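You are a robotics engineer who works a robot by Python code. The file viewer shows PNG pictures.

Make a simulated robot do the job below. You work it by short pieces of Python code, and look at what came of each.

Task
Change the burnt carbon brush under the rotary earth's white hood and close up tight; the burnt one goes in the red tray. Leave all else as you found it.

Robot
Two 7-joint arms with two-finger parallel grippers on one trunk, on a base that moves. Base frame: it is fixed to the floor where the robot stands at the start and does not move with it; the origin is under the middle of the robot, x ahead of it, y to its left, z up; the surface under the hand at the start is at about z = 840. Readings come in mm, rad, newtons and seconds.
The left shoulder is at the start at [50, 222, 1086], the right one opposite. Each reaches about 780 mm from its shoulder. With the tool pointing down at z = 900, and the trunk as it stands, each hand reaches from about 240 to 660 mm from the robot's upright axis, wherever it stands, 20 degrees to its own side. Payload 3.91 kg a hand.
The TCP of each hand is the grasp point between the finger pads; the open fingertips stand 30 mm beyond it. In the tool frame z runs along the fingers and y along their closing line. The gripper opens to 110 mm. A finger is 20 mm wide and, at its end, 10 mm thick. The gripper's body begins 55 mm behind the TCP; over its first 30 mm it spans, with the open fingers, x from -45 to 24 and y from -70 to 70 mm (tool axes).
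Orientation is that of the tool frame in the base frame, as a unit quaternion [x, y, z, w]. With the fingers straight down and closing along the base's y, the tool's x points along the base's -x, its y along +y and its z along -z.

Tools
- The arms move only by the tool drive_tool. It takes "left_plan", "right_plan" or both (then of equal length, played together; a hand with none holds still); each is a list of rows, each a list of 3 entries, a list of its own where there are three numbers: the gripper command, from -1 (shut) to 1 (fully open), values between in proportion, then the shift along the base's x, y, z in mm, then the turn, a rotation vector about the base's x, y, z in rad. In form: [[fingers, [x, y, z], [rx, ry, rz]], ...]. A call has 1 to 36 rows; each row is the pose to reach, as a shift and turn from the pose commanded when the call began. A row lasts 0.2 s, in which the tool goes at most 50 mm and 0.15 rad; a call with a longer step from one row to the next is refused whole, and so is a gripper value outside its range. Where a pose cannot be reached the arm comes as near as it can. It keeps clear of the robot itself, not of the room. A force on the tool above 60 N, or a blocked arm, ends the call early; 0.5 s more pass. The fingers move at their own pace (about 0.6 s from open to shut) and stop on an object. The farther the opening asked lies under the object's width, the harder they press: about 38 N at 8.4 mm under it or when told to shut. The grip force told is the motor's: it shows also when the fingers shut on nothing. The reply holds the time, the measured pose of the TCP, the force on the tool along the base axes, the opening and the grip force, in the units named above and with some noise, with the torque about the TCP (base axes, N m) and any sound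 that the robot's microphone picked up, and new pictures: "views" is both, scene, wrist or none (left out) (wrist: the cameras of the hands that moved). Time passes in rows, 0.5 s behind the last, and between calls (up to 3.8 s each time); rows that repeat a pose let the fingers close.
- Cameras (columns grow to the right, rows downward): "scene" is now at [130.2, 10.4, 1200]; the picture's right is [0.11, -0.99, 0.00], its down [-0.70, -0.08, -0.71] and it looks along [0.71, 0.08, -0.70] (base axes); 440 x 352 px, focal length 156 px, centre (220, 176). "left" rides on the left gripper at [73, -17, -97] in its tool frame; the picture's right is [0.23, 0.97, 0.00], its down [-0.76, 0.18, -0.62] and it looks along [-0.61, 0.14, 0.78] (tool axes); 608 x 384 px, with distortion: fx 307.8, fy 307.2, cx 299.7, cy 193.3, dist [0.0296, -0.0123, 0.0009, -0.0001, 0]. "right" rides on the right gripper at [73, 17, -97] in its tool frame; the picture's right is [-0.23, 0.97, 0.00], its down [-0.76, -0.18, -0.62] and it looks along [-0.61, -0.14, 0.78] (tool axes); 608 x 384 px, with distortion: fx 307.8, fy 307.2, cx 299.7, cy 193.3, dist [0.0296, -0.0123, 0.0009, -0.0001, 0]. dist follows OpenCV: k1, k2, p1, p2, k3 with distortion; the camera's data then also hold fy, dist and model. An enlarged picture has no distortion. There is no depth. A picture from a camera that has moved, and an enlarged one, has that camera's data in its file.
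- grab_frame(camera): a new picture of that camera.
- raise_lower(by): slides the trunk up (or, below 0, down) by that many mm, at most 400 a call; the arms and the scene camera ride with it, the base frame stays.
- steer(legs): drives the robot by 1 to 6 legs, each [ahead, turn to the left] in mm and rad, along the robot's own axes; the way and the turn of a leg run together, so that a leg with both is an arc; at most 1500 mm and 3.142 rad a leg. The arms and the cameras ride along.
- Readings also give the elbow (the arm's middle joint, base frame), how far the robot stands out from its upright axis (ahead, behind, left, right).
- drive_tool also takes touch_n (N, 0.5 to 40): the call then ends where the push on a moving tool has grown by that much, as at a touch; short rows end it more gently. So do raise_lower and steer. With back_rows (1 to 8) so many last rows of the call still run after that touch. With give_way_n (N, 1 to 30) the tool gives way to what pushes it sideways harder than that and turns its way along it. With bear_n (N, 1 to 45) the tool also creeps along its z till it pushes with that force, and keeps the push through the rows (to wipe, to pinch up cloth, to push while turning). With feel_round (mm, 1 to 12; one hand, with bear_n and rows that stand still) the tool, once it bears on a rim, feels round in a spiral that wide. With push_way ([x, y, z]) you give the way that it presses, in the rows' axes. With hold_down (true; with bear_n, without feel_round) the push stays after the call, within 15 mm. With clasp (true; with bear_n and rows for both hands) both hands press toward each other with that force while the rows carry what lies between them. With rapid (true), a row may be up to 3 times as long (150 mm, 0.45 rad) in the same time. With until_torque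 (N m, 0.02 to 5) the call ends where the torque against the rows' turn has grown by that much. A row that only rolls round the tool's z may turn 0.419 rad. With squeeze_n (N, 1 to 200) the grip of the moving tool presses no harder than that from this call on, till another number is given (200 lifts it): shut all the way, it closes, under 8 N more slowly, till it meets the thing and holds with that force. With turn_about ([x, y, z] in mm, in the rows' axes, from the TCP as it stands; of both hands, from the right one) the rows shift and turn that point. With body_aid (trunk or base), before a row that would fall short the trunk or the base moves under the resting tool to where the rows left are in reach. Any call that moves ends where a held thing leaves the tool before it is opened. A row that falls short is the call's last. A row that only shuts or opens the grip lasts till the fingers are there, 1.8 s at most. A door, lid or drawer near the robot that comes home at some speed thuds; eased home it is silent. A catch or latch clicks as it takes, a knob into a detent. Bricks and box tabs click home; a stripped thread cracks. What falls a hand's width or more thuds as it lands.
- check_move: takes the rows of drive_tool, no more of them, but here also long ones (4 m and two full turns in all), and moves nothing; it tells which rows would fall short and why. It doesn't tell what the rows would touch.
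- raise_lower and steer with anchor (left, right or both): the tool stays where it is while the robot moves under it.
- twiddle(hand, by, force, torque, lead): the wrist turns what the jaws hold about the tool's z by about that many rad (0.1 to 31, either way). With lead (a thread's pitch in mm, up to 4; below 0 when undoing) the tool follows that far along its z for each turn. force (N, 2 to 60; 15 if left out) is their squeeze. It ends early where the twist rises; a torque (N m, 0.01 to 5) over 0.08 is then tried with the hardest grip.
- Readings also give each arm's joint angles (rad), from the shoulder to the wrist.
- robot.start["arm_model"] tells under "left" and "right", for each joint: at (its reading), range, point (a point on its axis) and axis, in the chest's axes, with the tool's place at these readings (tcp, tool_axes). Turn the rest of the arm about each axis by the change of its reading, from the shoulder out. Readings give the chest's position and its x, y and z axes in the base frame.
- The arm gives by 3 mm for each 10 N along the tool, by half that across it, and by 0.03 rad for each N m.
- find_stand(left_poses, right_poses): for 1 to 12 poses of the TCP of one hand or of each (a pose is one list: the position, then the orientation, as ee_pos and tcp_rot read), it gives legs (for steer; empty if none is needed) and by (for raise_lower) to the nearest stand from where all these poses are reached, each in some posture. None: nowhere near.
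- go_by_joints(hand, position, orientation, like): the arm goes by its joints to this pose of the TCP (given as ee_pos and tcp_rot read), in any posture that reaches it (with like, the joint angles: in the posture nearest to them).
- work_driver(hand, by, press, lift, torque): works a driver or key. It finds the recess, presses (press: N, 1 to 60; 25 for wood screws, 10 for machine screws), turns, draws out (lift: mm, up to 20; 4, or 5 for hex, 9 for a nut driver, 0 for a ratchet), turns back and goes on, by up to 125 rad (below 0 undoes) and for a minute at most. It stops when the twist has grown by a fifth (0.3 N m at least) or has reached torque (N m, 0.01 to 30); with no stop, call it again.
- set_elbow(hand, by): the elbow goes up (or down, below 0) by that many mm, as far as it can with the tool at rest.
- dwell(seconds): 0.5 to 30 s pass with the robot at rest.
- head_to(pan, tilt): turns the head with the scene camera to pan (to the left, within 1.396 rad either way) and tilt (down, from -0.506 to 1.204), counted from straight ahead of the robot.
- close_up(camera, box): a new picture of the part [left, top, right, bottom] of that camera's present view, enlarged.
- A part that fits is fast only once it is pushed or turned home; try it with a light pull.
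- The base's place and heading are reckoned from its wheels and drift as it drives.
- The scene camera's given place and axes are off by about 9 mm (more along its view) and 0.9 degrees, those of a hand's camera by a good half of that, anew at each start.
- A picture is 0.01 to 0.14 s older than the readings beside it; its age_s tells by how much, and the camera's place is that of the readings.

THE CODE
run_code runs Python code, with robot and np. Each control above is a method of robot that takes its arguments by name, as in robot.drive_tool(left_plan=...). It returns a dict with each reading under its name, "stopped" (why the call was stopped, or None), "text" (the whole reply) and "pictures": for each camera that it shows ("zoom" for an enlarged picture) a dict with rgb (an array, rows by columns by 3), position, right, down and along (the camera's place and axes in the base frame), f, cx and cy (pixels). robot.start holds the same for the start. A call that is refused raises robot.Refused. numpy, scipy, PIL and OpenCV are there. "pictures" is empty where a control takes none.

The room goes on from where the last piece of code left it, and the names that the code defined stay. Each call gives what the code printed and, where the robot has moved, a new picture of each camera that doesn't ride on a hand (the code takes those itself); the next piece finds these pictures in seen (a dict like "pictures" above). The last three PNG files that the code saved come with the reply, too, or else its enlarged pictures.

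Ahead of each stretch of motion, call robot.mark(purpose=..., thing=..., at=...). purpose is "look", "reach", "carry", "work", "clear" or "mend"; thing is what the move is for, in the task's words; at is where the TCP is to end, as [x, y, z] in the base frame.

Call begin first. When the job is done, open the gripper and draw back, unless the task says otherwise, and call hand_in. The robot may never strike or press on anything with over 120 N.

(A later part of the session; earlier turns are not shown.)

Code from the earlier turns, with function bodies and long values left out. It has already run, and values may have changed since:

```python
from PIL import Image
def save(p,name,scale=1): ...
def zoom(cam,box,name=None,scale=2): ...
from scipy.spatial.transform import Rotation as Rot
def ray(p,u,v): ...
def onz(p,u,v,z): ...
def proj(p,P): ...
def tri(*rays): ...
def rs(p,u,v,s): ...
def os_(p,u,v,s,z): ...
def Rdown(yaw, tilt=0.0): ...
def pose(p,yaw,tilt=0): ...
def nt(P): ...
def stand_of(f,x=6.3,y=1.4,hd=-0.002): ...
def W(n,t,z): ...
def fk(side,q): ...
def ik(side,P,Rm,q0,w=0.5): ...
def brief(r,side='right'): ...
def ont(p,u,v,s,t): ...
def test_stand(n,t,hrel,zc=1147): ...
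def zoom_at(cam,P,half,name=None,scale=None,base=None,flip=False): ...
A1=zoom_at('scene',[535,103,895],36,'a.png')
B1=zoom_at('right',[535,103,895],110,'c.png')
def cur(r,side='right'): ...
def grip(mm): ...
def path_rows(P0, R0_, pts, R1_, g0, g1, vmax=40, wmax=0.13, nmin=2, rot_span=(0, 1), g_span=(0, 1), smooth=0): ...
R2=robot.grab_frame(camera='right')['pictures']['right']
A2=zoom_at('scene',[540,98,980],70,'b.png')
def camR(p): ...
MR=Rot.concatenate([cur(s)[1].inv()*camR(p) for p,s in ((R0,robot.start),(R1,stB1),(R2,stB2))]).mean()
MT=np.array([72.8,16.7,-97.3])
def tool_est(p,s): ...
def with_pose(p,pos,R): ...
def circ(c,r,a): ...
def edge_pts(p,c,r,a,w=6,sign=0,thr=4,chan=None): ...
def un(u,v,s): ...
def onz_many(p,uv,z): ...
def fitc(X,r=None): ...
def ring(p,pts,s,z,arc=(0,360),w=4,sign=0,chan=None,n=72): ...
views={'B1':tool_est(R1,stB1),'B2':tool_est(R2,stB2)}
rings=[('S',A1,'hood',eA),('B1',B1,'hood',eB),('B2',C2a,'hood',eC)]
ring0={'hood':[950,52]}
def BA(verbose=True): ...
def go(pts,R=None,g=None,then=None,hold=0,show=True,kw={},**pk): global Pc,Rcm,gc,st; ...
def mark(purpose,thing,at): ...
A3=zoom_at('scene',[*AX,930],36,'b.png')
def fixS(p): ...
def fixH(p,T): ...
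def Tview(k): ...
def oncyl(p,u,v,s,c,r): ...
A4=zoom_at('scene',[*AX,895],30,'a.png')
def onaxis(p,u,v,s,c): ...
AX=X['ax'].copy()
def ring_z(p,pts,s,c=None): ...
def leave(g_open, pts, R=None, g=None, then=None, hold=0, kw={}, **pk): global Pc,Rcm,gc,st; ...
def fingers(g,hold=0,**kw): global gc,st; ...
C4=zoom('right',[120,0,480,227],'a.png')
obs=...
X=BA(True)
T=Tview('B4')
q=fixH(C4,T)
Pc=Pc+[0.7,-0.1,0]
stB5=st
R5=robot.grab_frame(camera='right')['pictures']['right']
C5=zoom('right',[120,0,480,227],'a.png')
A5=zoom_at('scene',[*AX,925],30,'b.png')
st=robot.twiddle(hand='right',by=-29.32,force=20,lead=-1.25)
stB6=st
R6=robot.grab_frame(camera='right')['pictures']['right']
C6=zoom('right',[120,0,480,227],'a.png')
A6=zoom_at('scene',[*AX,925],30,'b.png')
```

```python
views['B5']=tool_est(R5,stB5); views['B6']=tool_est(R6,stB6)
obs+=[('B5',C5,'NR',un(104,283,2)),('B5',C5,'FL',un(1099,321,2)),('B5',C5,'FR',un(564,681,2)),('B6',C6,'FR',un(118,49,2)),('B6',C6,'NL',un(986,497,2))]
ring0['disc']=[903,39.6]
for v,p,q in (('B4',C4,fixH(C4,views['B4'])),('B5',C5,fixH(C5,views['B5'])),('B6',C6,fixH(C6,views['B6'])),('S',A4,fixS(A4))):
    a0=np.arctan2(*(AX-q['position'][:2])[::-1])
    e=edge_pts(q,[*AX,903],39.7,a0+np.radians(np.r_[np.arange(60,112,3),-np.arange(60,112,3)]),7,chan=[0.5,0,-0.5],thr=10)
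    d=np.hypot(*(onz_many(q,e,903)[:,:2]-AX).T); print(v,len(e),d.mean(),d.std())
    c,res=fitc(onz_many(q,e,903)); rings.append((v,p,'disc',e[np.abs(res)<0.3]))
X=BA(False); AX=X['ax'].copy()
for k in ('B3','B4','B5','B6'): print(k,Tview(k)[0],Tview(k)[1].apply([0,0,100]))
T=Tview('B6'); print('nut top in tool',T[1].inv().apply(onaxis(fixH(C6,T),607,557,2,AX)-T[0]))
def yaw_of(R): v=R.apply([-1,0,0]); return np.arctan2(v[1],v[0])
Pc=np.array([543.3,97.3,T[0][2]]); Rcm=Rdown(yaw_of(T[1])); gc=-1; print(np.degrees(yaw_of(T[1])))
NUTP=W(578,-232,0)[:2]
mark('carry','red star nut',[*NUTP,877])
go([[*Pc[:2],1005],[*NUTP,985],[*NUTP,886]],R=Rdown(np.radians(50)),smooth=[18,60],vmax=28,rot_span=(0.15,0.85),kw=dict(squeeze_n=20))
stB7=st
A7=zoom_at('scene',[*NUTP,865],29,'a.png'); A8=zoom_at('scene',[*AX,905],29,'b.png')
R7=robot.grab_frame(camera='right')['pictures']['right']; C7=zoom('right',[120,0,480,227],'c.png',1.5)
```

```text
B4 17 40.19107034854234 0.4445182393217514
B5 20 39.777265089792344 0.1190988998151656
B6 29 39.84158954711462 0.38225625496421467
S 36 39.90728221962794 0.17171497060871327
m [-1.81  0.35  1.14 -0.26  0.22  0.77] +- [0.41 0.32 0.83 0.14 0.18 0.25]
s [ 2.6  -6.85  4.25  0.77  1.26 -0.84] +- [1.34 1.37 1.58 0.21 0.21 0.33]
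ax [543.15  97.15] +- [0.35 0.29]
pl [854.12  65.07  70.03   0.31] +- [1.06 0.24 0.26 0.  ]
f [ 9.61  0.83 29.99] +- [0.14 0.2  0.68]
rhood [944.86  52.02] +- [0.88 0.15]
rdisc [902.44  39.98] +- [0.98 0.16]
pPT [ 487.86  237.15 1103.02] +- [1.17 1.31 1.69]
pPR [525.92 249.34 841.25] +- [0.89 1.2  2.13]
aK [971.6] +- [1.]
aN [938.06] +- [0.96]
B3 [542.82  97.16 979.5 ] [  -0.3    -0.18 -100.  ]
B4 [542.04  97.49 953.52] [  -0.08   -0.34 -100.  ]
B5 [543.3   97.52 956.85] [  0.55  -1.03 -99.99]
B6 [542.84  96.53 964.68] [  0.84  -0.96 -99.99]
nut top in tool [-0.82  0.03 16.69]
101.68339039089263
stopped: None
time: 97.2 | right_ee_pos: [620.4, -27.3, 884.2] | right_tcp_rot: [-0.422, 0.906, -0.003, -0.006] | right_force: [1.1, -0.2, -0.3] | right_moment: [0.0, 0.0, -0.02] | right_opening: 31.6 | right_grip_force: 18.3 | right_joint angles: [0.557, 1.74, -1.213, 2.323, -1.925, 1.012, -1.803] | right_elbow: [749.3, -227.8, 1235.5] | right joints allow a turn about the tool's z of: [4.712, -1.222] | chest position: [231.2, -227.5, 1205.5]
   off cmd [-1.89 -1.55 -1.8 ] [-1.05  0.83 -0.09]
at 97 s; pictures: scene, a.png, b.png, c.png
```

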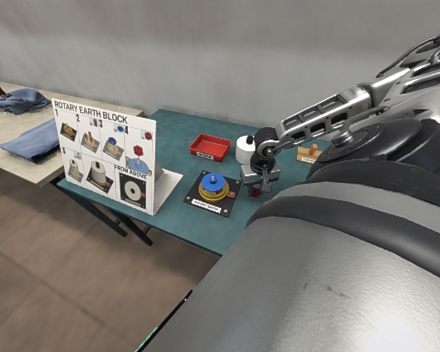

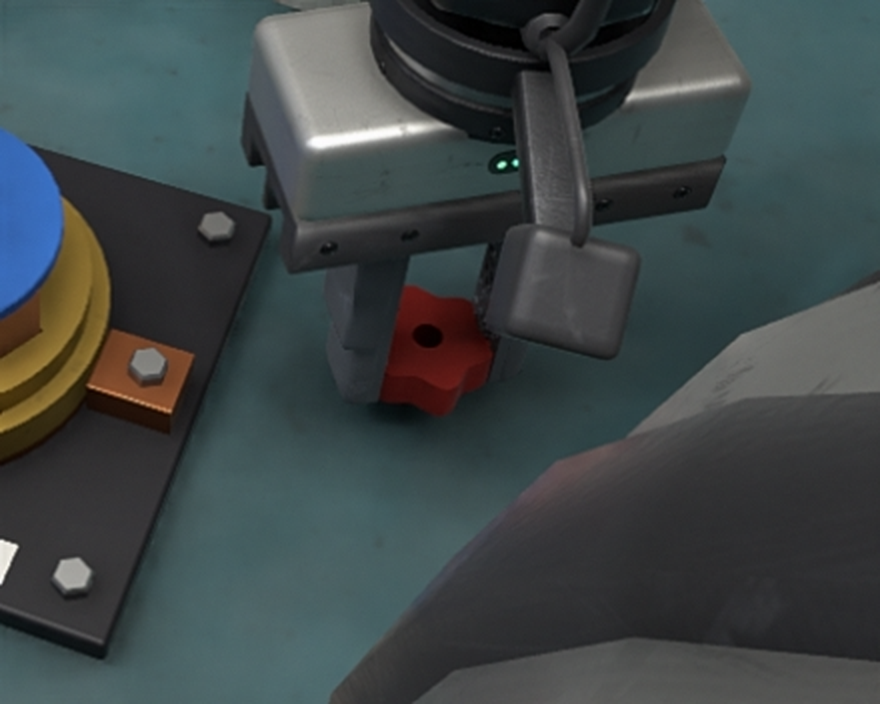

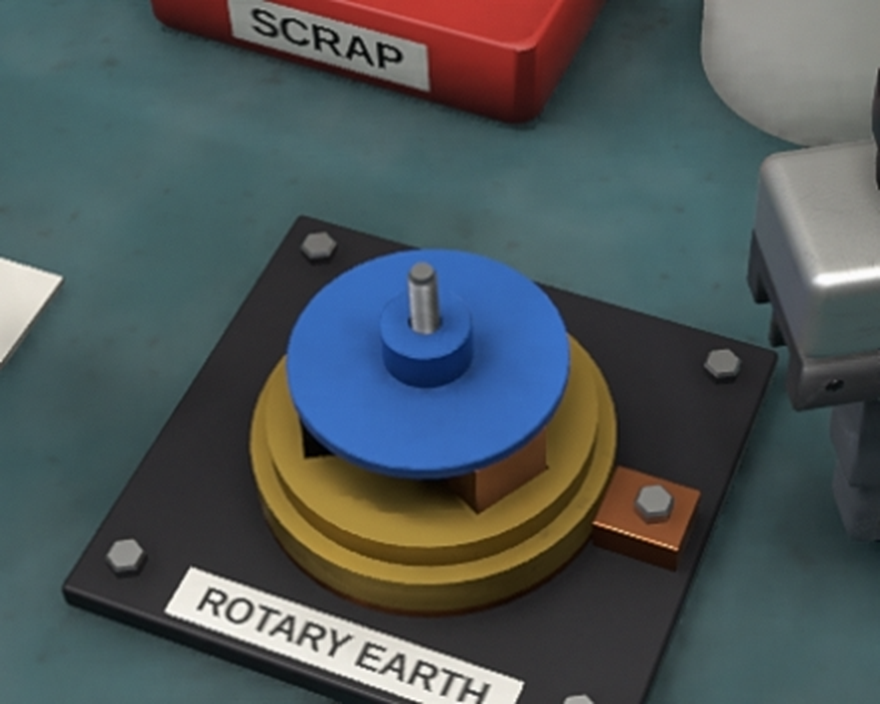

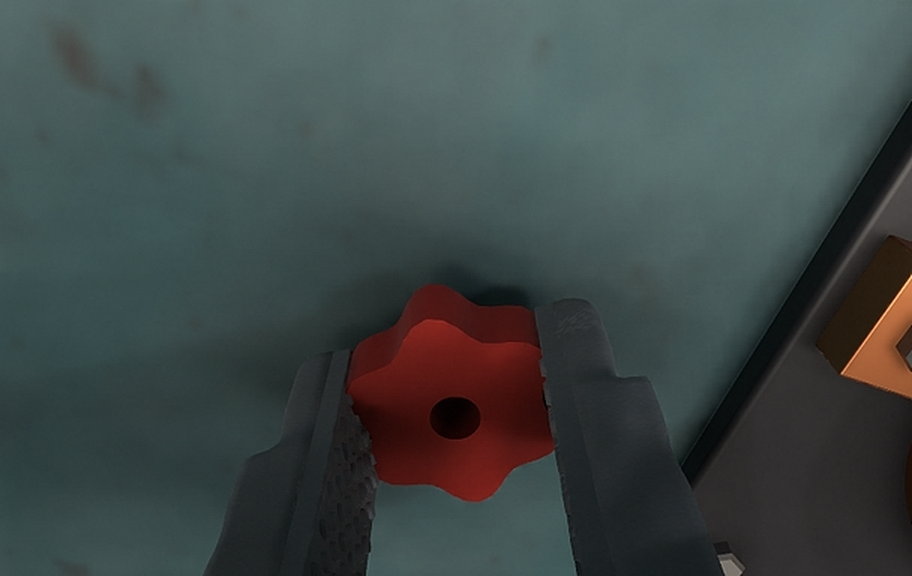

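```python
Af=fixS(A8)
print('stud top',onaxis(Af,422,271,2,AX),'hub top',ring_z(Af,[(381,324),(472,324),(427,358),(400,351),(456,350)],2))
T=tool_est(R7,stB7); print(T[0]-Pc,(T[1]*Rcm.inv()).as_rotvec()*100)
Pc=Pc+0.8*(T[0]-Pc); Rcm=Rot.from_rotvec([-0.0105,0.005,0])*Rcm
NUTP=Pc[:2].copy()
go([*NUTP,873],R=Rdown(np.radians(50)),vmax=2.5,rot_span=(0,0.2),kw=dict(touch_n=3))
stB8=st; R8=robot.grab_frame(camera='right')['pictures']['right']; print(tool_est(R8,st)[0])
C8=zoom('right',[120,0,480,227],'a.png',1.5)
```

```text
stud top [543.26  97.04 938.06] hub top (array([873.53,  30.24]), array([ 9.04,  6.72, -8.1 , -3.29, -4.37]))
[-1.7  -1.86 -1.1 ] [-1.25  0.76 -0.01]
stopped: stopped in row 7 (right hand): the force on the tool changed by as much as was asked; the commanded pose now lies on the row's line, as far along as the tool got
time: 99.1 | right_ee_pos: [619.5, -26.2, 877.8] | right_tcp_rot: [-0.422, 0.907, -0.002, -0.002] | right_force: [0.3, -0.7, 0.8] | right_moment: [0.02, -0.01, -0.06] | right_opening: 31.6 | right_grip_force: 18.2 | right_joint angles: [0.543, 1.723, -1.223, 2.313, -1.962, 1.0, -1.784] | right_elbow: [754.5, -221.2, 1229.2] | right joints allow a turn about the tool's z of: [4.712, -1.222] | chest position: [231.1, -227.6, 1205.4] | stopped in row 7 (right hand): the force on the tool changed by as much as was asked; the commanded pose now lies on the row's line, as far along as the tool got
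   off cmd [0. 0. 0.] [ 0.52 -0.31 -0.17]
[619.96 -26.68 877.83]
at 99 s; pictures: scene, a.png
```

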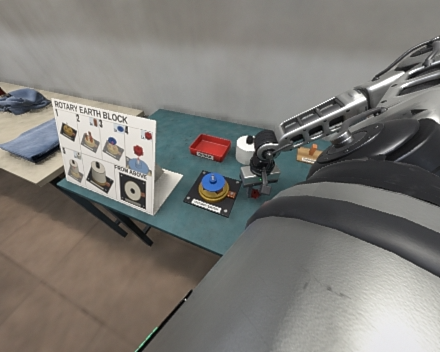

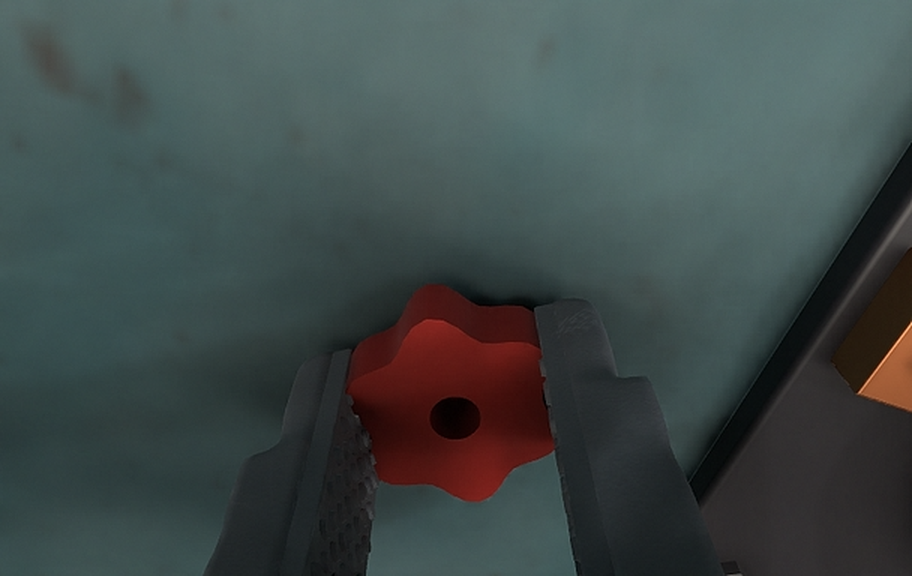

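```python
print('hub top',oncyl(Af,427,358,2,AX,12.5),'hub base',oncyl(Af,429,386,2,AX,12.5))
Pc=np.array([620.2,-26.8,877.8]); NUT_SET=Pc.copy(); Rcm=Rot.from_rotvec([-0.003,0.001,0])*Rdown(np.radians(50))
mark('clear','red star nut',Pc+[0,0,50])
fingers(grip(50))
C8b=zoom('right',[120,0,480,227],'c.png',1.5)
mark('reach','blue disc',[*AX,935.5])
go([[*Pc[:2],990],[*AX,990],[*AX,935.5]],R=Rdown(np.radians(20)),g=grip(44),smooth=[60,34],vmax=30,rot_span=(0.15,0.8),g_span=(0.3,0.8))
stB9=st; R9=robot.grab_frame(camera='right')['pictures']['right']; print(tool_est(R9,st)[0])
C9=zoom('right',[120,0,480,227],'a.png')
A9=zoom_at('scene',[570,50,890],36,'b.png')
def disc_in_tool(C,R,s,z=902.4):
    T=tool_est(R,s); q=fixH(C,T); c0=T[0][:2]; a0=np.arctan2(*(c0-q['position'][:2])[::-1])
    e=edge_pts(q,[*c0,z],40,a0+np.radians(np.r_[np.arange(50,115,2),-np.arange(50,115,2)]),10,chan=[0.5,0,-0.5],thr=10)
    c,res=fitc(onz_many(q,e,z),40); return c[:2],T[1].inv().apply(np.r_[c[:2],z]-T[0]),len(e),np.median(np.abs(res))
print(disc_in_tool(C9,R9,st))
```

```text
hub top [534.06  88.58 916.38] hub base [534.03  88.6  904.  ]
stopped: None
time: 99.7 | right_ee_pos: [619.5, -26.1, 877.8] | right_tcp_rot: [-0.422, 0.907, -0.002, -0.002] | right_force: [0.6, -0.2, 0.1] | right_mean force: [0.31, -0.26, 0.23] | right_moment: [-0.02, 0.02, 0.01] | right_opening: 50.5 | right_grip_force: 0.1 | right_joint angles: [0.543, 1.723, -1.223, 2.313, -1.962, 1.0, -1.784] | right_elbow: [754.5, -221.2, 1229.2] | right joints allow a turn about the tool's z of: [4.712, -1.222] | chest position: [231.1, -227.6, 1205.5]
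stopped: None
time: 102.6 | right_ee_pos: [543.6, 97.4, 934.7] | right_tcp_rot: [-0.171, 0.985, 0.003, 0.0] | right_force: [-0.1, -0.3, -0.3] | right_moment: [0.01, 0.0, -0.02] | right_opening: 43.7 | right_grip_force: 0.1 | right_joint angles: [0.709, 1.185, -0.883, 2.149, -1.89, 1.614, -1.14] | right_elbow: [732.8, -119.8, 1118.7] | right joints allow a turn about the tool's z of: [4.189, -1.745] | chest position: [231.1, -227.6, 1205.5]
   off cmd [ 0.45  0.25 -0.8 ] [ 0.59  0.1  -0.53]
[544.1   96.87 934.42]
(array([542.54,  96.47]), array([ 1.63,  0.05, 32.02]), 32, np.float64(0.026977411310493693))
at 103 s; pictures: scene, c.png, a.png, b.png
```

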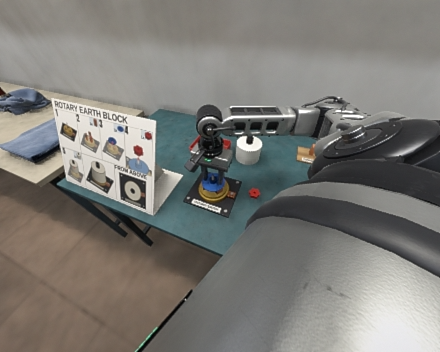

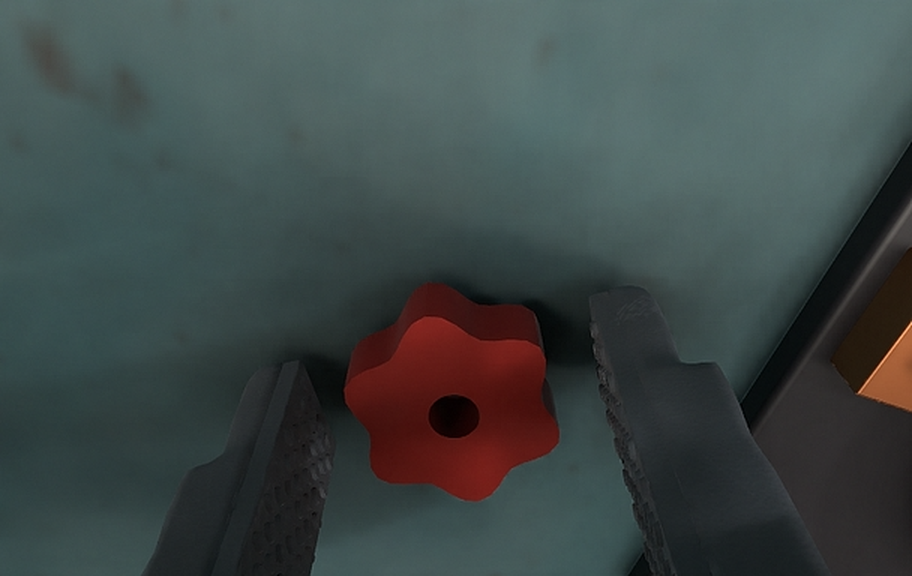

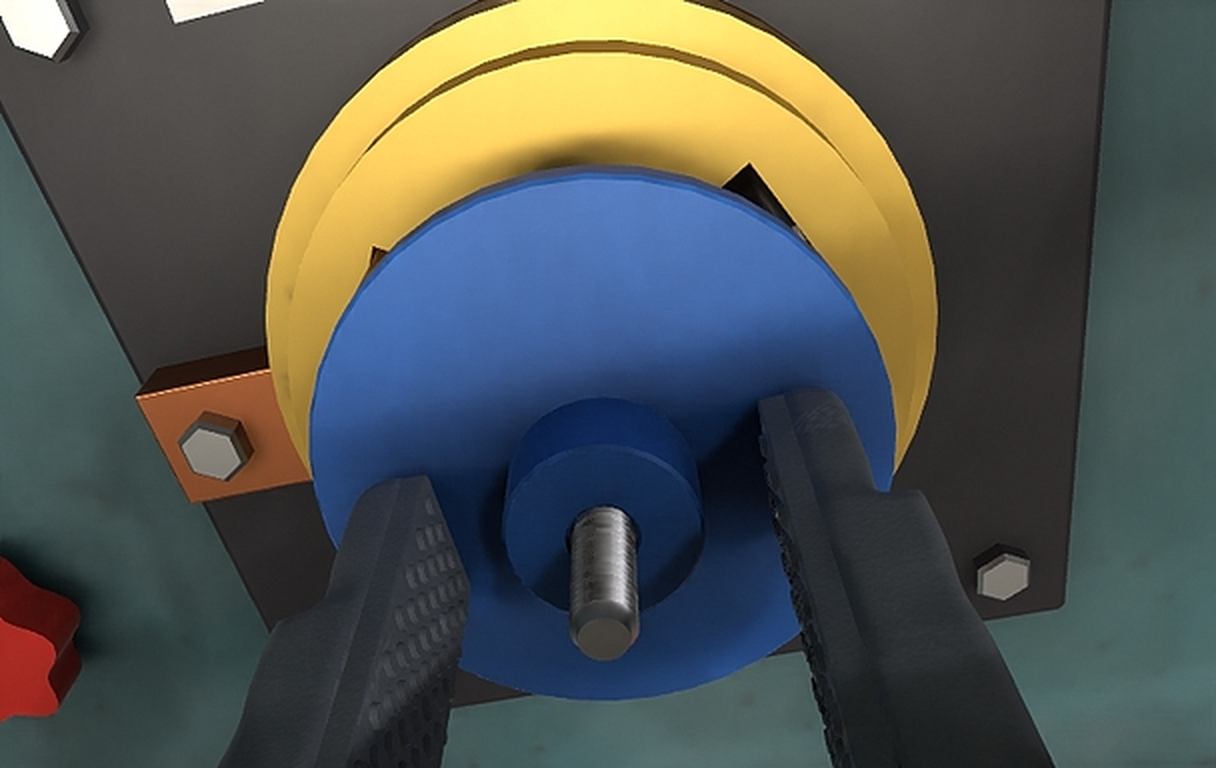

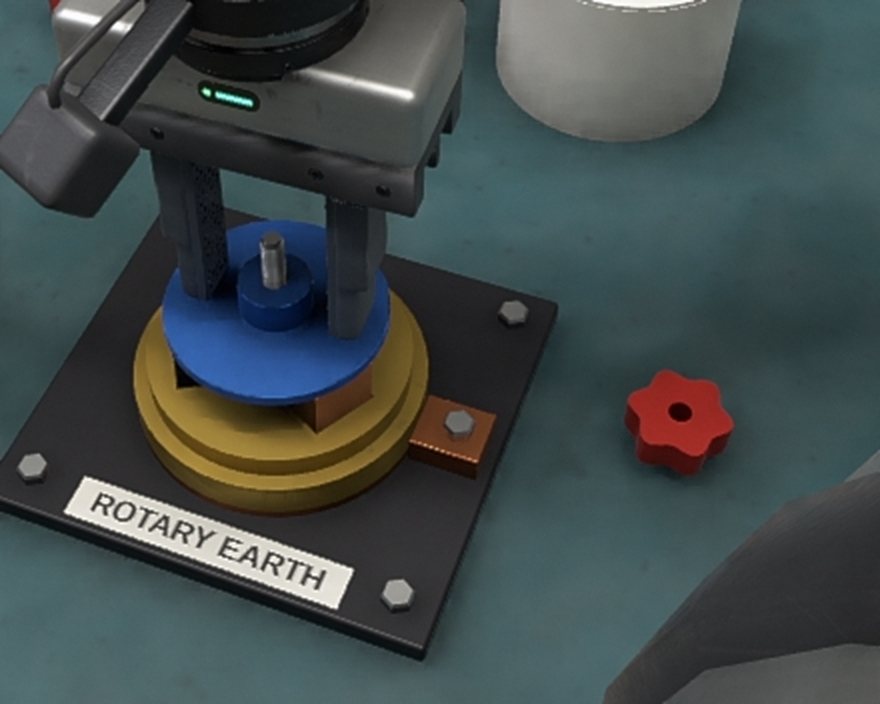

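```python
def ahead(d,side=0):
    y=yaw_of(Rcm); return np.array([d*np.cos(y)-side*np.sin(y),d*np.sin(y)+side*np.cos(y),0])
def shut(shift=(0,0,0),R=None,sq=None,hold=4):
    global Pc,Rcm,gc,st
    R=Rcm if R is None else R; rv=[float(v) for v in (R*Rcm.inv()).as_rotvec()]; s=[float(v) for v in shift]
    kw={} if sq is None else dict(squeeze_n=sq)
    st=robot.drive_tool(right_plan=[[-1,s,rv]]*(1+hold),**kw); gc=-1; Pc=Pc+shift; Rcm=R; brief(st)
Pc=Pc+[0.9,0.2,-0.9]; Rcm=Rot.from_rotvec([0.003,0.0,-0.003])*Rcm
shut(ahead(-1.1),R=Rdown(np.radians(20)),sq=25)
DISC_GRIP=Pc.copy(); stB10=st; R10=robot.grab_frame(camera='right')['pictures']['right']
C10=zoom('right',[120,0,480,227],'a.png',1.5); print(Pc,tool_est(R10,st)[0],disc_in_tool(C10,R10,st))
```

```text
stopped: None
time: 103.6 | right_ee_pos: [543.9, 96.4, 934.4] | right_tcp_rot: [-0.174, 0.985, 0.0, 0.002] | right_force: [0.6, 0.0, 1.0] | right_mean force: [0.01, 0.29, 0.21] | right_moment: [0.0, -0.01, -0.02] | right_opening: 25.5 | right_grip_force: 22.6 | right_joint angles: [0.712, 1.18, -0.887, 2.15, -1.89, 1.625, -1.141] | right_elbow: [730.4, -122.3, 1117.5] | right joints allow a turn about the tool's z of: [4.189, -1.745] | chest position: [231.1, -227.5, 1205.5]
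[543.02  96.98 934.6 ] [544.32  96.6  934.5 ] (array([543.75,  96.34]), array([ 0.74,  0.01, 32.1 ]), 48, np.float64(0.03179816187445894))
at 104 s; pictures: scene, a.png
```

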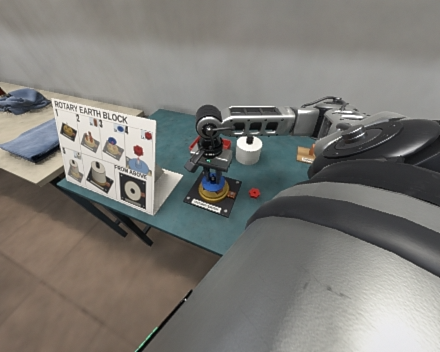

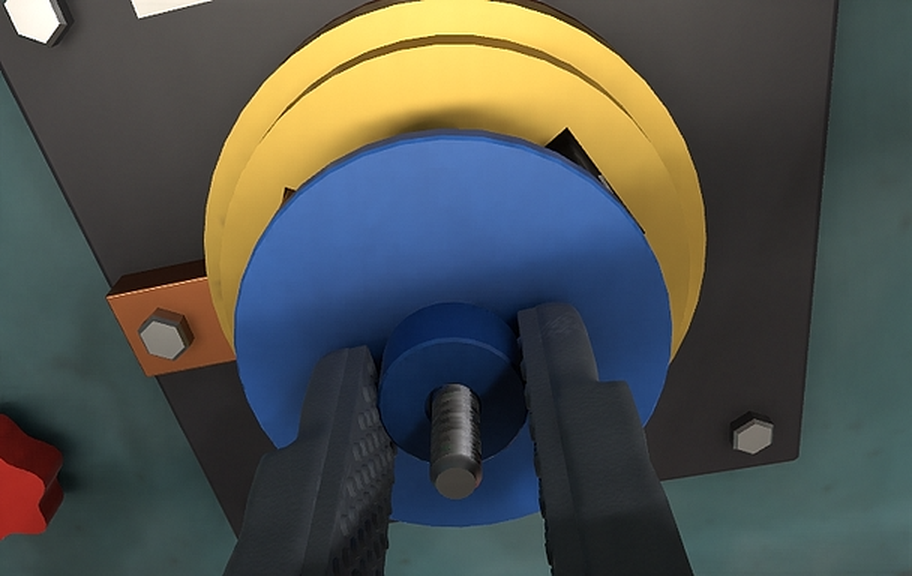

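```python
DISCP=W(678,-245,0)[:2]
mark('carry','blue disc',[*DISCP,876])
go(Pc+[0,0,48],vmax=10,kw=dict(touch_n=12))
if st['stopped'] is None:
    stB11=st; R11=robot.grab_frame(camera='right')['pictures']['right']; C11=zoom('right',[120,0,480,227]); A11=zoom_at('scene',[*AX,925],29,'a.png'); DISC_UP=Pc.copy()
    go([Pc+[0,0,14],[*DISCP,990],[*DISCP,884]],smooth=[13,70],vmax=32)
    go([*DISCP,870],vmax=2.5,kw=dict(touch_n=3))
    stB12=st; R12=robot.grab_frame(camera='right')['pictures']['right']; C12=zoom('right',[120,0,480,227],'c.png',1.5)
    print(tool_est(R12,st)[0])
    A12=zoom_at('scene',[*AX,895],29,'b.png',2.5)
```

```text
stopped: None
time: 106.1 | right_ee_pos: [543.3, 96.6, 982.8] | right_tcp_rot: [-0.174, 0.985, 0.0, 0.002] | right_force: [-0.1, 0.7, -2.4] | right_moment: [0.01, 0.0, 0.01] | right_opening: 25.4 | right_grip_force: 22.4 | right_joint angles: [0.808, 1.189, -0.822, 2.185, -1.775, 1.742, -1.119] | right_elbow: [733.4, -113.5, 1130.0] | right joints allow a turn about the tool's z of: [4.189, -1.92] | chest position: [231.3, -227.4, 1205.5]
   off cmd [ 0.28 -0.38  0.2 ] [ 0.07 -0.39  0.06]
stopped: None
time: 108.8 | right_ee_pos: [722.0, -3.3, 884.1] | right_tcp_rot: [-0.174, 0.985, 0.0, 0.002] | right_force: [0.8, 0.5, -2.3] | right_moment: [0.01, 0.04, 0.03] | right_opening: 25.4 | right_grip_force: 22.3 | right_joint angles: [0.574, 1.787, -1.204, 2.0, -1.669, 0.935, -1.71] | right_elbow: [750.8, -235.1, 1248.2] | right joints allow a turn about the tool's z of: [4.712, -1.222] | chest position: [231.3, -227.5, 1205.6]
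   off cmd [1.11 1.33 0.1 ] [ 0.07 -0.39  0.06]
stopped: stopped in row 6 (right hand): the force on the tool changed by as much as was asked; the commanded pose now lies on the row's line, as far along as the tool got
time: 110.6 | right_ee_pos: [721.2, -4.3, 876.7] | right_tcp_rot: [-0.174, 0.985, 0.0, 0.002] | right_force: [1.0, 1.0, -1.8] | right_moment: [-0.02, -0.06, 0.0] | right_opening: 25.4 | right_grip_force: 22.8 | right_joint angles: [0.564, 1.77, -1.213, 1.986, -1.682, 0.922, -1.705] | right_elbow: [751.4, -230.1, 1241.4] | right joints allow a turn about the tool's z of: [4.712, -1.222] | chest position: [231.3, -227.5, 1205.5] | stopped in row 6 (right hand): the force on the tool changed by as much as was asked; the commanded pose now lies on the row's line, as far along as the tool got
   off cmd [0. 0. 0.] [ 0.07 -0.39  0.06]
[721.88  -4.17 876.68]
at 111 s; pictures: scene, a.png, c.png, b.png
```

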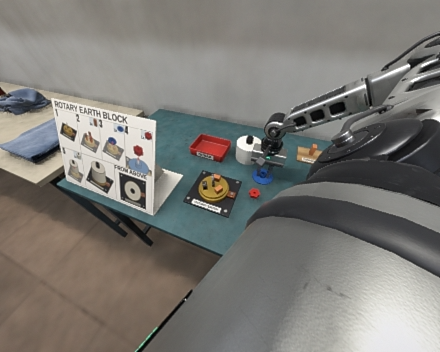

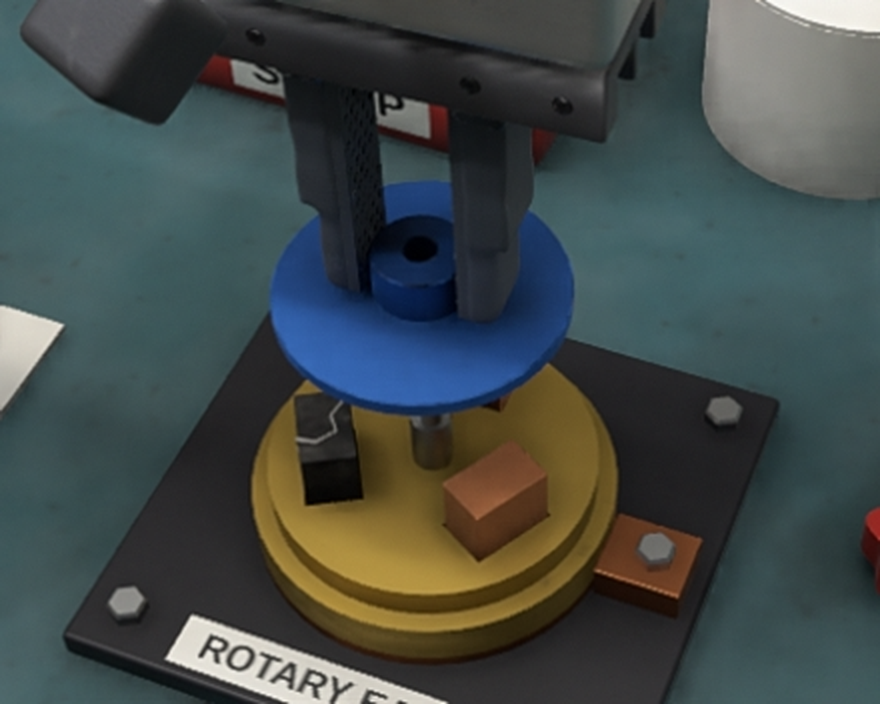

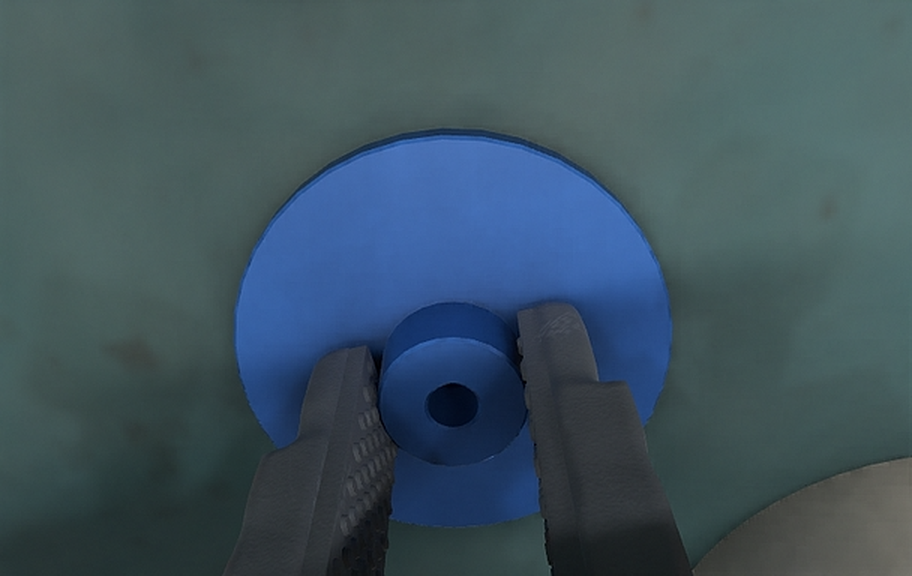

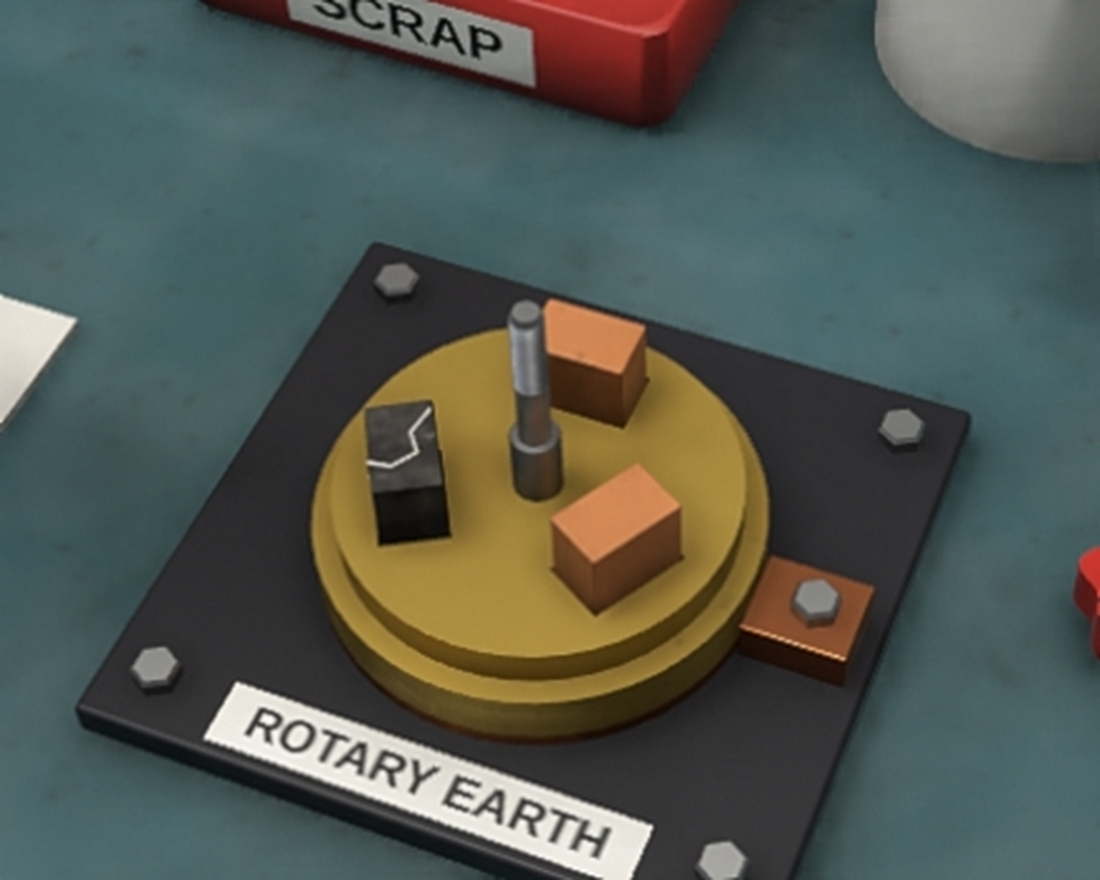

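```python
Af=fixS(A12)
def rect(p,pts,s,z):
    Q=np.array([os_(p,u,v,s,z) for u,v in pts])[:,:2]; c=Q.mean(0)
    E=np.roll(Q,-1,0)-Q; L=np.linalg.norm(E,axis=1); a=np.degrees(np.arctan2(E[:,1],E[:,0]))
    return c,L,a%180
print('stud base',oncyl(Af,538,499,2.5,AX,6),'shoulder',oncyl(Af,536,456,2.5,AX,6))
for z in (896,898):
  cs=[]
  for pts in ([(365,407),(432,400),(443,484),(374,491)],[(552,519),(639,464),(681,506),(593,563)],[(549,298),(646,324),(624,374),(525,346)]):
    c,L,a=rect(Af,pts,2.5,z); d=c-AX; cs.append(c); print(z,c,L,a,np.hypot(*d).round(2),np.degrees(np.arctan2(d[1],d[0])).round(1))
  print(np.mean(cs,0))
for k,C,pts in (('B4',C4,[(607,111),(768,172)]),('B5',C5,[(608,93),(766,155)]),('B6',C6,[(569,100),(728,132)])):
    q=fixH(C,Tview(k)); Q=np.array([os_(q,u,v,2,877.5) for u,v in pts]); e=Q[1]-Q[0]; m=Q.mean(0)[:2]-AX
    print(k,Q[:,:2].ravel(),np.linalg.norm(e),np.degrees(np.arctan2(e[1],e[0])),np.hypot(*m),np.degrees(np.arctan2(m[1],m[0])))
print(np.degrees(X['pl'][3]))
q=fixH(B1,Tview('B1')); q2=fixH(R2,Tview('B2')); s=fixS(A2)
for nm,a,b in [('NR',rs(q,339,378,2),rs(fixS(A1),541,84,2)),('FR',rs(q,195,506,2),rs(s,531,224,2)),('NL',rs(q2,1066,291,2),rs(s,325,256,2)),('FL',rs(q2,1053,447,2),rs(s,385,192,2))]:
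    Q=tri(a,b); print(nm,Q,nt(Q[0]))
```

```text
stud base [538.65  93.19 879.31] shoulder [538.84  92.99 895.45]
896 [522.02 118.26] [15.46 24.67 15.46 24.56] [136.59  48.49 136.19  48.52] 29.87 135.0
896 [537.77  68.34] [24.51 15.09 24.64 15.11] [167.71  77.62 167.74  77.1 ] 29.31 -100.6
896 [573.16 107.28] [24.73 16.23 24.95 15.98] [109.27  20.97 108.7   20.2 ] 31.67 18.6
[544.32  97.96]
898 [520.98 117.04] [15.39 24.55 15.38 24.44] [136.59  48.49 136.19  48.52] 29.79 138.1
898 [536.65  67.36] [24.39 15.02 24.53 15.04] [167.71  77.62 167.74  77.1 ] 30.5 -102.3
898 [571.87 106.11] [24.61 16.15 24.84 15.9 ] [109.27  20.97 108.7   20.2 ] 30.08 17.3
[543.17  96.84]
B4 [506.02 113.32 523.68 132.66] 26.18785956603691 47.61241029535015 38.32308141167491 137.61304096725132
B5 [505.99 113.33 523.47 132.55] 25.972181596705312 47.7047613543226 38.38143249762145 137.78737795171682
B6 [547.77  56.82 522.52  62.28] 25.8300336981843 167.81249105106377 38.44811997147765 -102.02909699670522
17.847858736116862
NR (array([684.04, 174.09, 875.27]), [0.24, 0.24]) [702.92 -64.24 875.27]
FR (array([784.17, 203.21, 883.88]), [0.86, 0.86]) [807.02 -70.2  883.88]
NL (array([635.21, 318.17, 883.53]), [1.26, 1.26]) [704.99  87.88 883.53]
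FL (array([783.51, 391.85, 841.23]), [1.08, 1.08]) [869.37 107.83 841.23]
at 111 s; pictures: none, as the robot has not moved
```

```python
from PIL import ImageDraw
import itertools
def housing(T,a=19,b=19,c=36,d=2):
    pos=T[0]+T[1].apply(MT); R=T[1]*MR
    return np.array([pos+R.apply(v) for v in itertools.product((-a,a),(-b,b),(-c,d))])
def draw_box(p,B,s=2):
    im=Image.fromarray(p['rgb']).resize((int(p['rgb'].shape[1]*s),int(p['rgb'].shape[0]*s)),Image.LANCZOS); d=ImageDraw.Draw(im)
    uv=(proj(p,B)+0.5)*s-0.5
    for i in range(8):
        for k in (1,2,4):
            if not i&k: d.line([tuple(uv[i]),tuple(uv[i|k])],fill=(0,255,0))
    return im
ims=[draw_box(fixS(A2),housing(Tview('B2')),1.5),draw_box(fixS(A7),housing(tool_est(R7,stB7)),1.5),draw_box(fixS(A6),housing(Tview('B6')),1.5),draw_box(fixS(A3),housing(Tview('B3')),1.5)]
M=Image.new('RGB',(1320,1056))
for i,im in enumerate(ims): M.paste(im,((i%2)*660,(i//2)*528))
M.save('a.png')
BR=np.r_[AX+30*np.array([np.cos(np.radians(137.8)),np.sin(np.radians(137.8))]),912]
PB=tri(rs(fixS(A2),139,600,2),rs(fixH(B1,Tview('B1')),1103,135,2)); print('poster bottom',PB,nt(PB[0]),nt(X['pPT']),nt(X['pPR']))
print(np.array([nt(v) for v in housing((BR,Rdown(np.radians(-42.2))))]))
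```

```text
poster bottom (array([341.64, 189.63, 846.74]), [0.17, 0.17]) [385.35  64.71 846.74] [ 539.04   60.7  1103.02] [578.99  59.48 841.25]
[[ 482.31   39.77 1025.54]
 [ 488.53   16.89  995.85]
 [ 490.     11.09 1049.26]
 [ 496.23  -11.79 1019.56]
 [ 519.     49.67 1025.6 ]
 [ 525.22   26.79  995.91]
 [ 526.69   20.99 1049.32]
 [ 532.92   -1.89 1019.63]]
at 111 s; pictures: a.png
```

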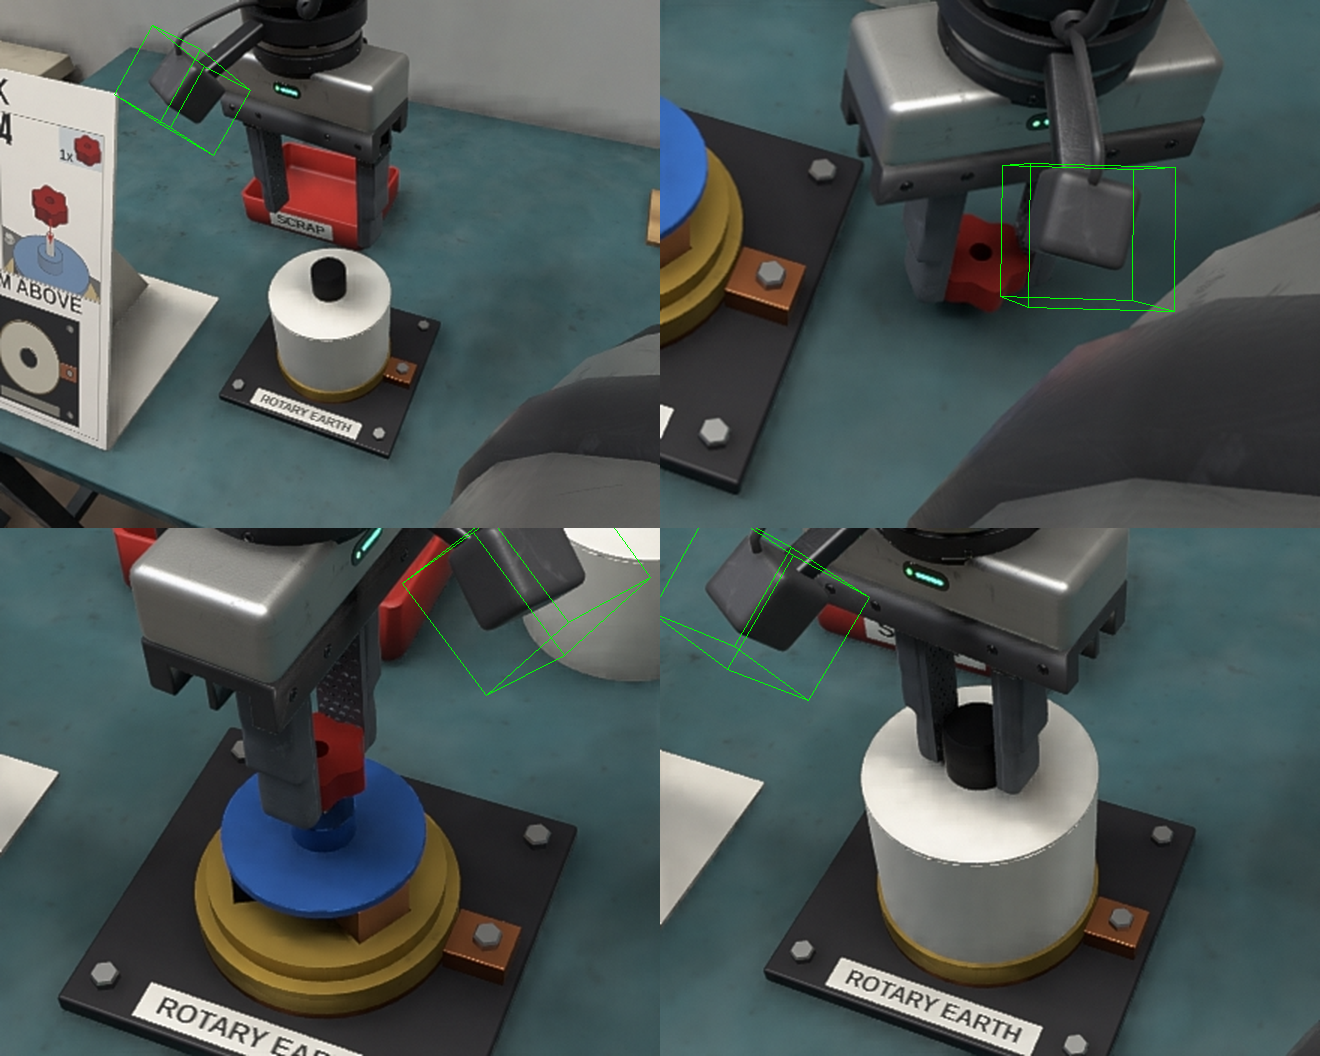

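```python
Pc=np.array([DISCP[0]+0.4,DISCP[1]+0.1,876.6]); DISC_SET=Pc.copy(); Rcm=Rot.from_rotvec([0.0,-0.002,0])*Rdown(np.radians(20))
mark('clear','blue disc',Pc+[0,0,50])
fingers(grip(44))
C12b=zoom('right',[120,0,480,227])
YB=np.radians(-42.2)
mark('reach','burnt carbon brush',BR)
go([[*Pc[:2],995],[*BR[:2],995],BR],R=Rdown(YB),smooth=[75,30],vmax=30,rot_span=(0.12,0.72))
stB13=st; R13=robot.grab_frame(camera='right')['pictures']['right']; print(tool_est(R13,st)[0])
C13=zoom('right',[180,50,420,202],'a.png')
A13=zoom_at('scene',[505,135,950],50,'b.png')
```

```text
stopped: None
time: 111.3 | right_ee_pos: [721.3, -4.1, 876.7] | right_tcp_rot: [-0.174, 0.985, 0.0, 0.002] | right_force: [0.4, 1.5, 0.2] | right_mean force: [-0.05, -0.35, -1.01] | right_moment: [-0.01, 0.01, 0.0] | right_opening: 43.4 | right_grip_force: 0.1 | right_joint angles: [0.564, 1.77, -1.213, 1.986, -1.681, 0.922, -1.705] | right_elbow: [751.2, -232.5, 1244.4] | right joints allow a turn about the tool's z of: [4.712, -1.222] | chest position: [231.1, -227.5, 1205.6]
stopped: None
time: 115.2 | right_ee_pos: [520.2, 117.8, 912.4] | right_tcp_rot: [0.358, 0.934, -0.001, 0.0] | right_force: [1.2, 0.3, -1.3] | right_moment: [0.0, 0.03, 0.0] | right_opening: 43.4 | right_grip_force: 0.1 | right_joint angles: [0.71, 1.042, -0.915, 2.065, -1.976, 1.649, -0.042] | right_elbow: [713.1, -94.8, 1086.9] | right joints allow a turn about the tool's z of: [3.142, -2.967] | chest position: [231.2, -227.5, 1205.5]
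   off cmd [-0.73  0.5   0.4 ] [-0.19  0.07  0.45]
[520.55 117.58 912.56]
at 115 s; pictures: scene, a.png, b.png
```

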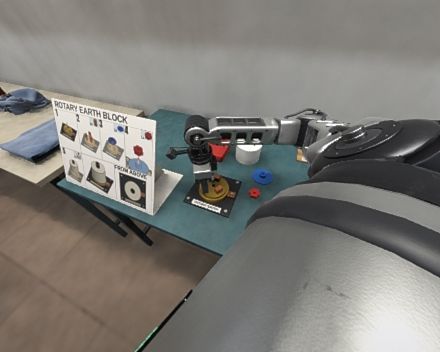

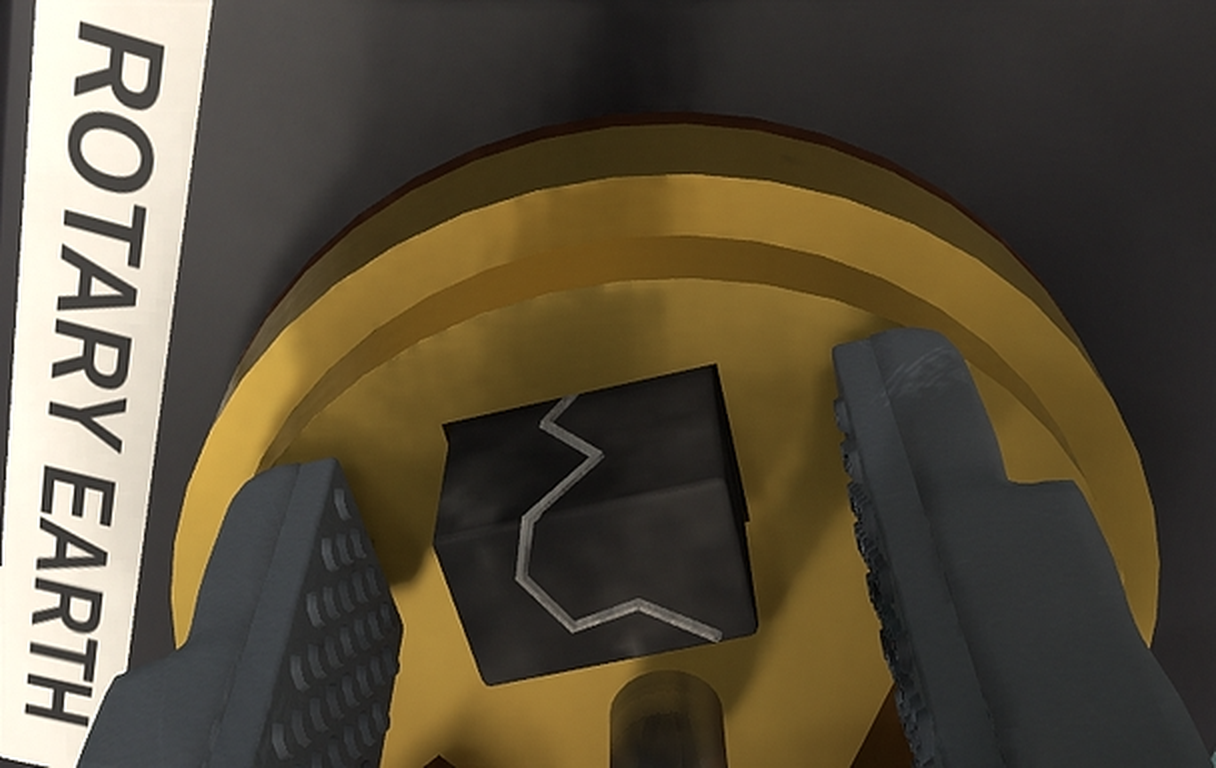

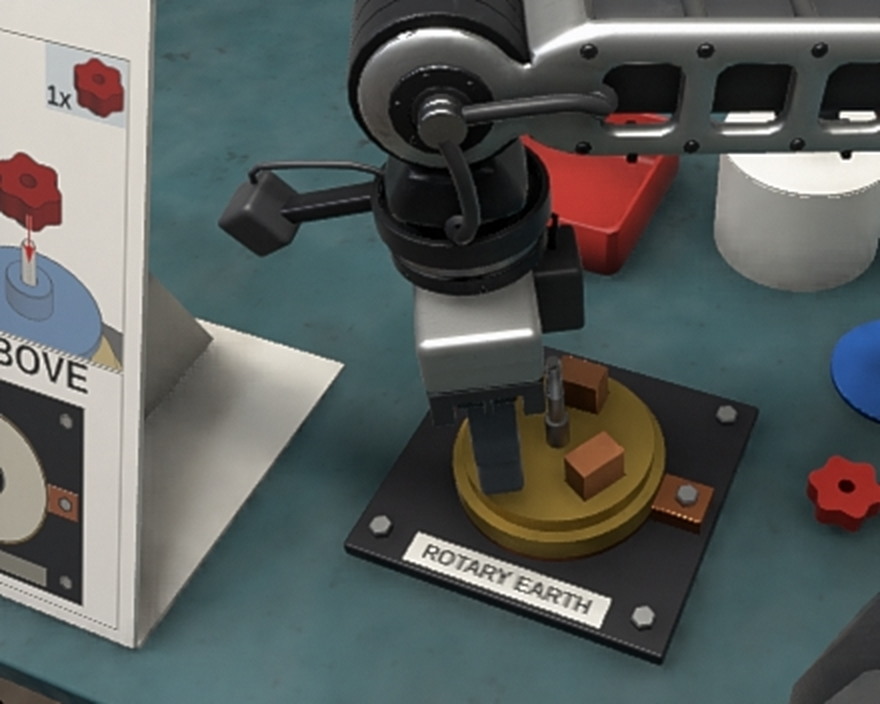

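```python
T=tool_est(R13,stB13); q=fixH(C13,T)
c,L,a=rect(q,[(433,544),(727,477),(758,632),(487,687)],2,898); print(c,L,a,T[1].inv().apply(np.r_[c,898]-T[0]))
for z in (877.5,879):
    Q=np.array([os_(q,u,v,2,z) for u,v in [(443,425),(717,364),(749,519)]]); print(Q,np.linalg.norm(np.diff(Q,axis=0),axis=1),(Q[0]+Q[2])/2)
d=np.r_[c-T[0][:2],0]; print(d)
shut(d if np.linalg.norm(d)>0.7 else np.zeros(3),sq=20)
stB14=st; R14=robot.grab_frame(camera='right')['pictures']['right']; print(tool_est(R14,st)[0])
C14=zoom('right',[180,50,420,202],'a.png'); BR_GRIP=Pc.copy()
```

```text
[520.36 117.22] [24.93 15.63 24.51 15.37] [ 49.03 137.06  48.45 138.62] [-0.09 -0.37 14.56]
[[505.65 112.74 877.5 ]
 [523.06 132.09 877.5 ]
 [535.43 120.81 877.5 ]] [26.02 16.74] [520.54 116.78 877.5 ]
[[505.35 113.49 879.  ]
 [522.56 132.61 879.  ]
 [534.79 121.46 879.  ]] [25.73 16.55] [520.07 117.48 879.  ]
[-0.19 -0.36  0.  ]
stopped: None
time: 117.1 | right_ee_pos: [520.2, 117.7, 912.3] | right_tcp_rot: [0.358, 0.934, -0.001, 0.0] | right_force: [1.2, 1.1, -0.5] | right_mean force: [-0.03, 0.07, -0.07] | right_moment: [-0.02, 0.02, 0.03] | right_opening: 24.5 | right_grip_force: 18.1 | right_joint angles: [0.71, 1.042, -0.915, 2.065, -1.976, 1.648, -0.042] | right_elbow: [713.1, -94.8, 1086.9] | right joints allow a turn about the tool's z of: [3.142, -2.967] | chest position: [231.1, -227.6, 1205.5]
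[520.56 117.49 912.42]
at 117 s; pictures: scene, a.png
```

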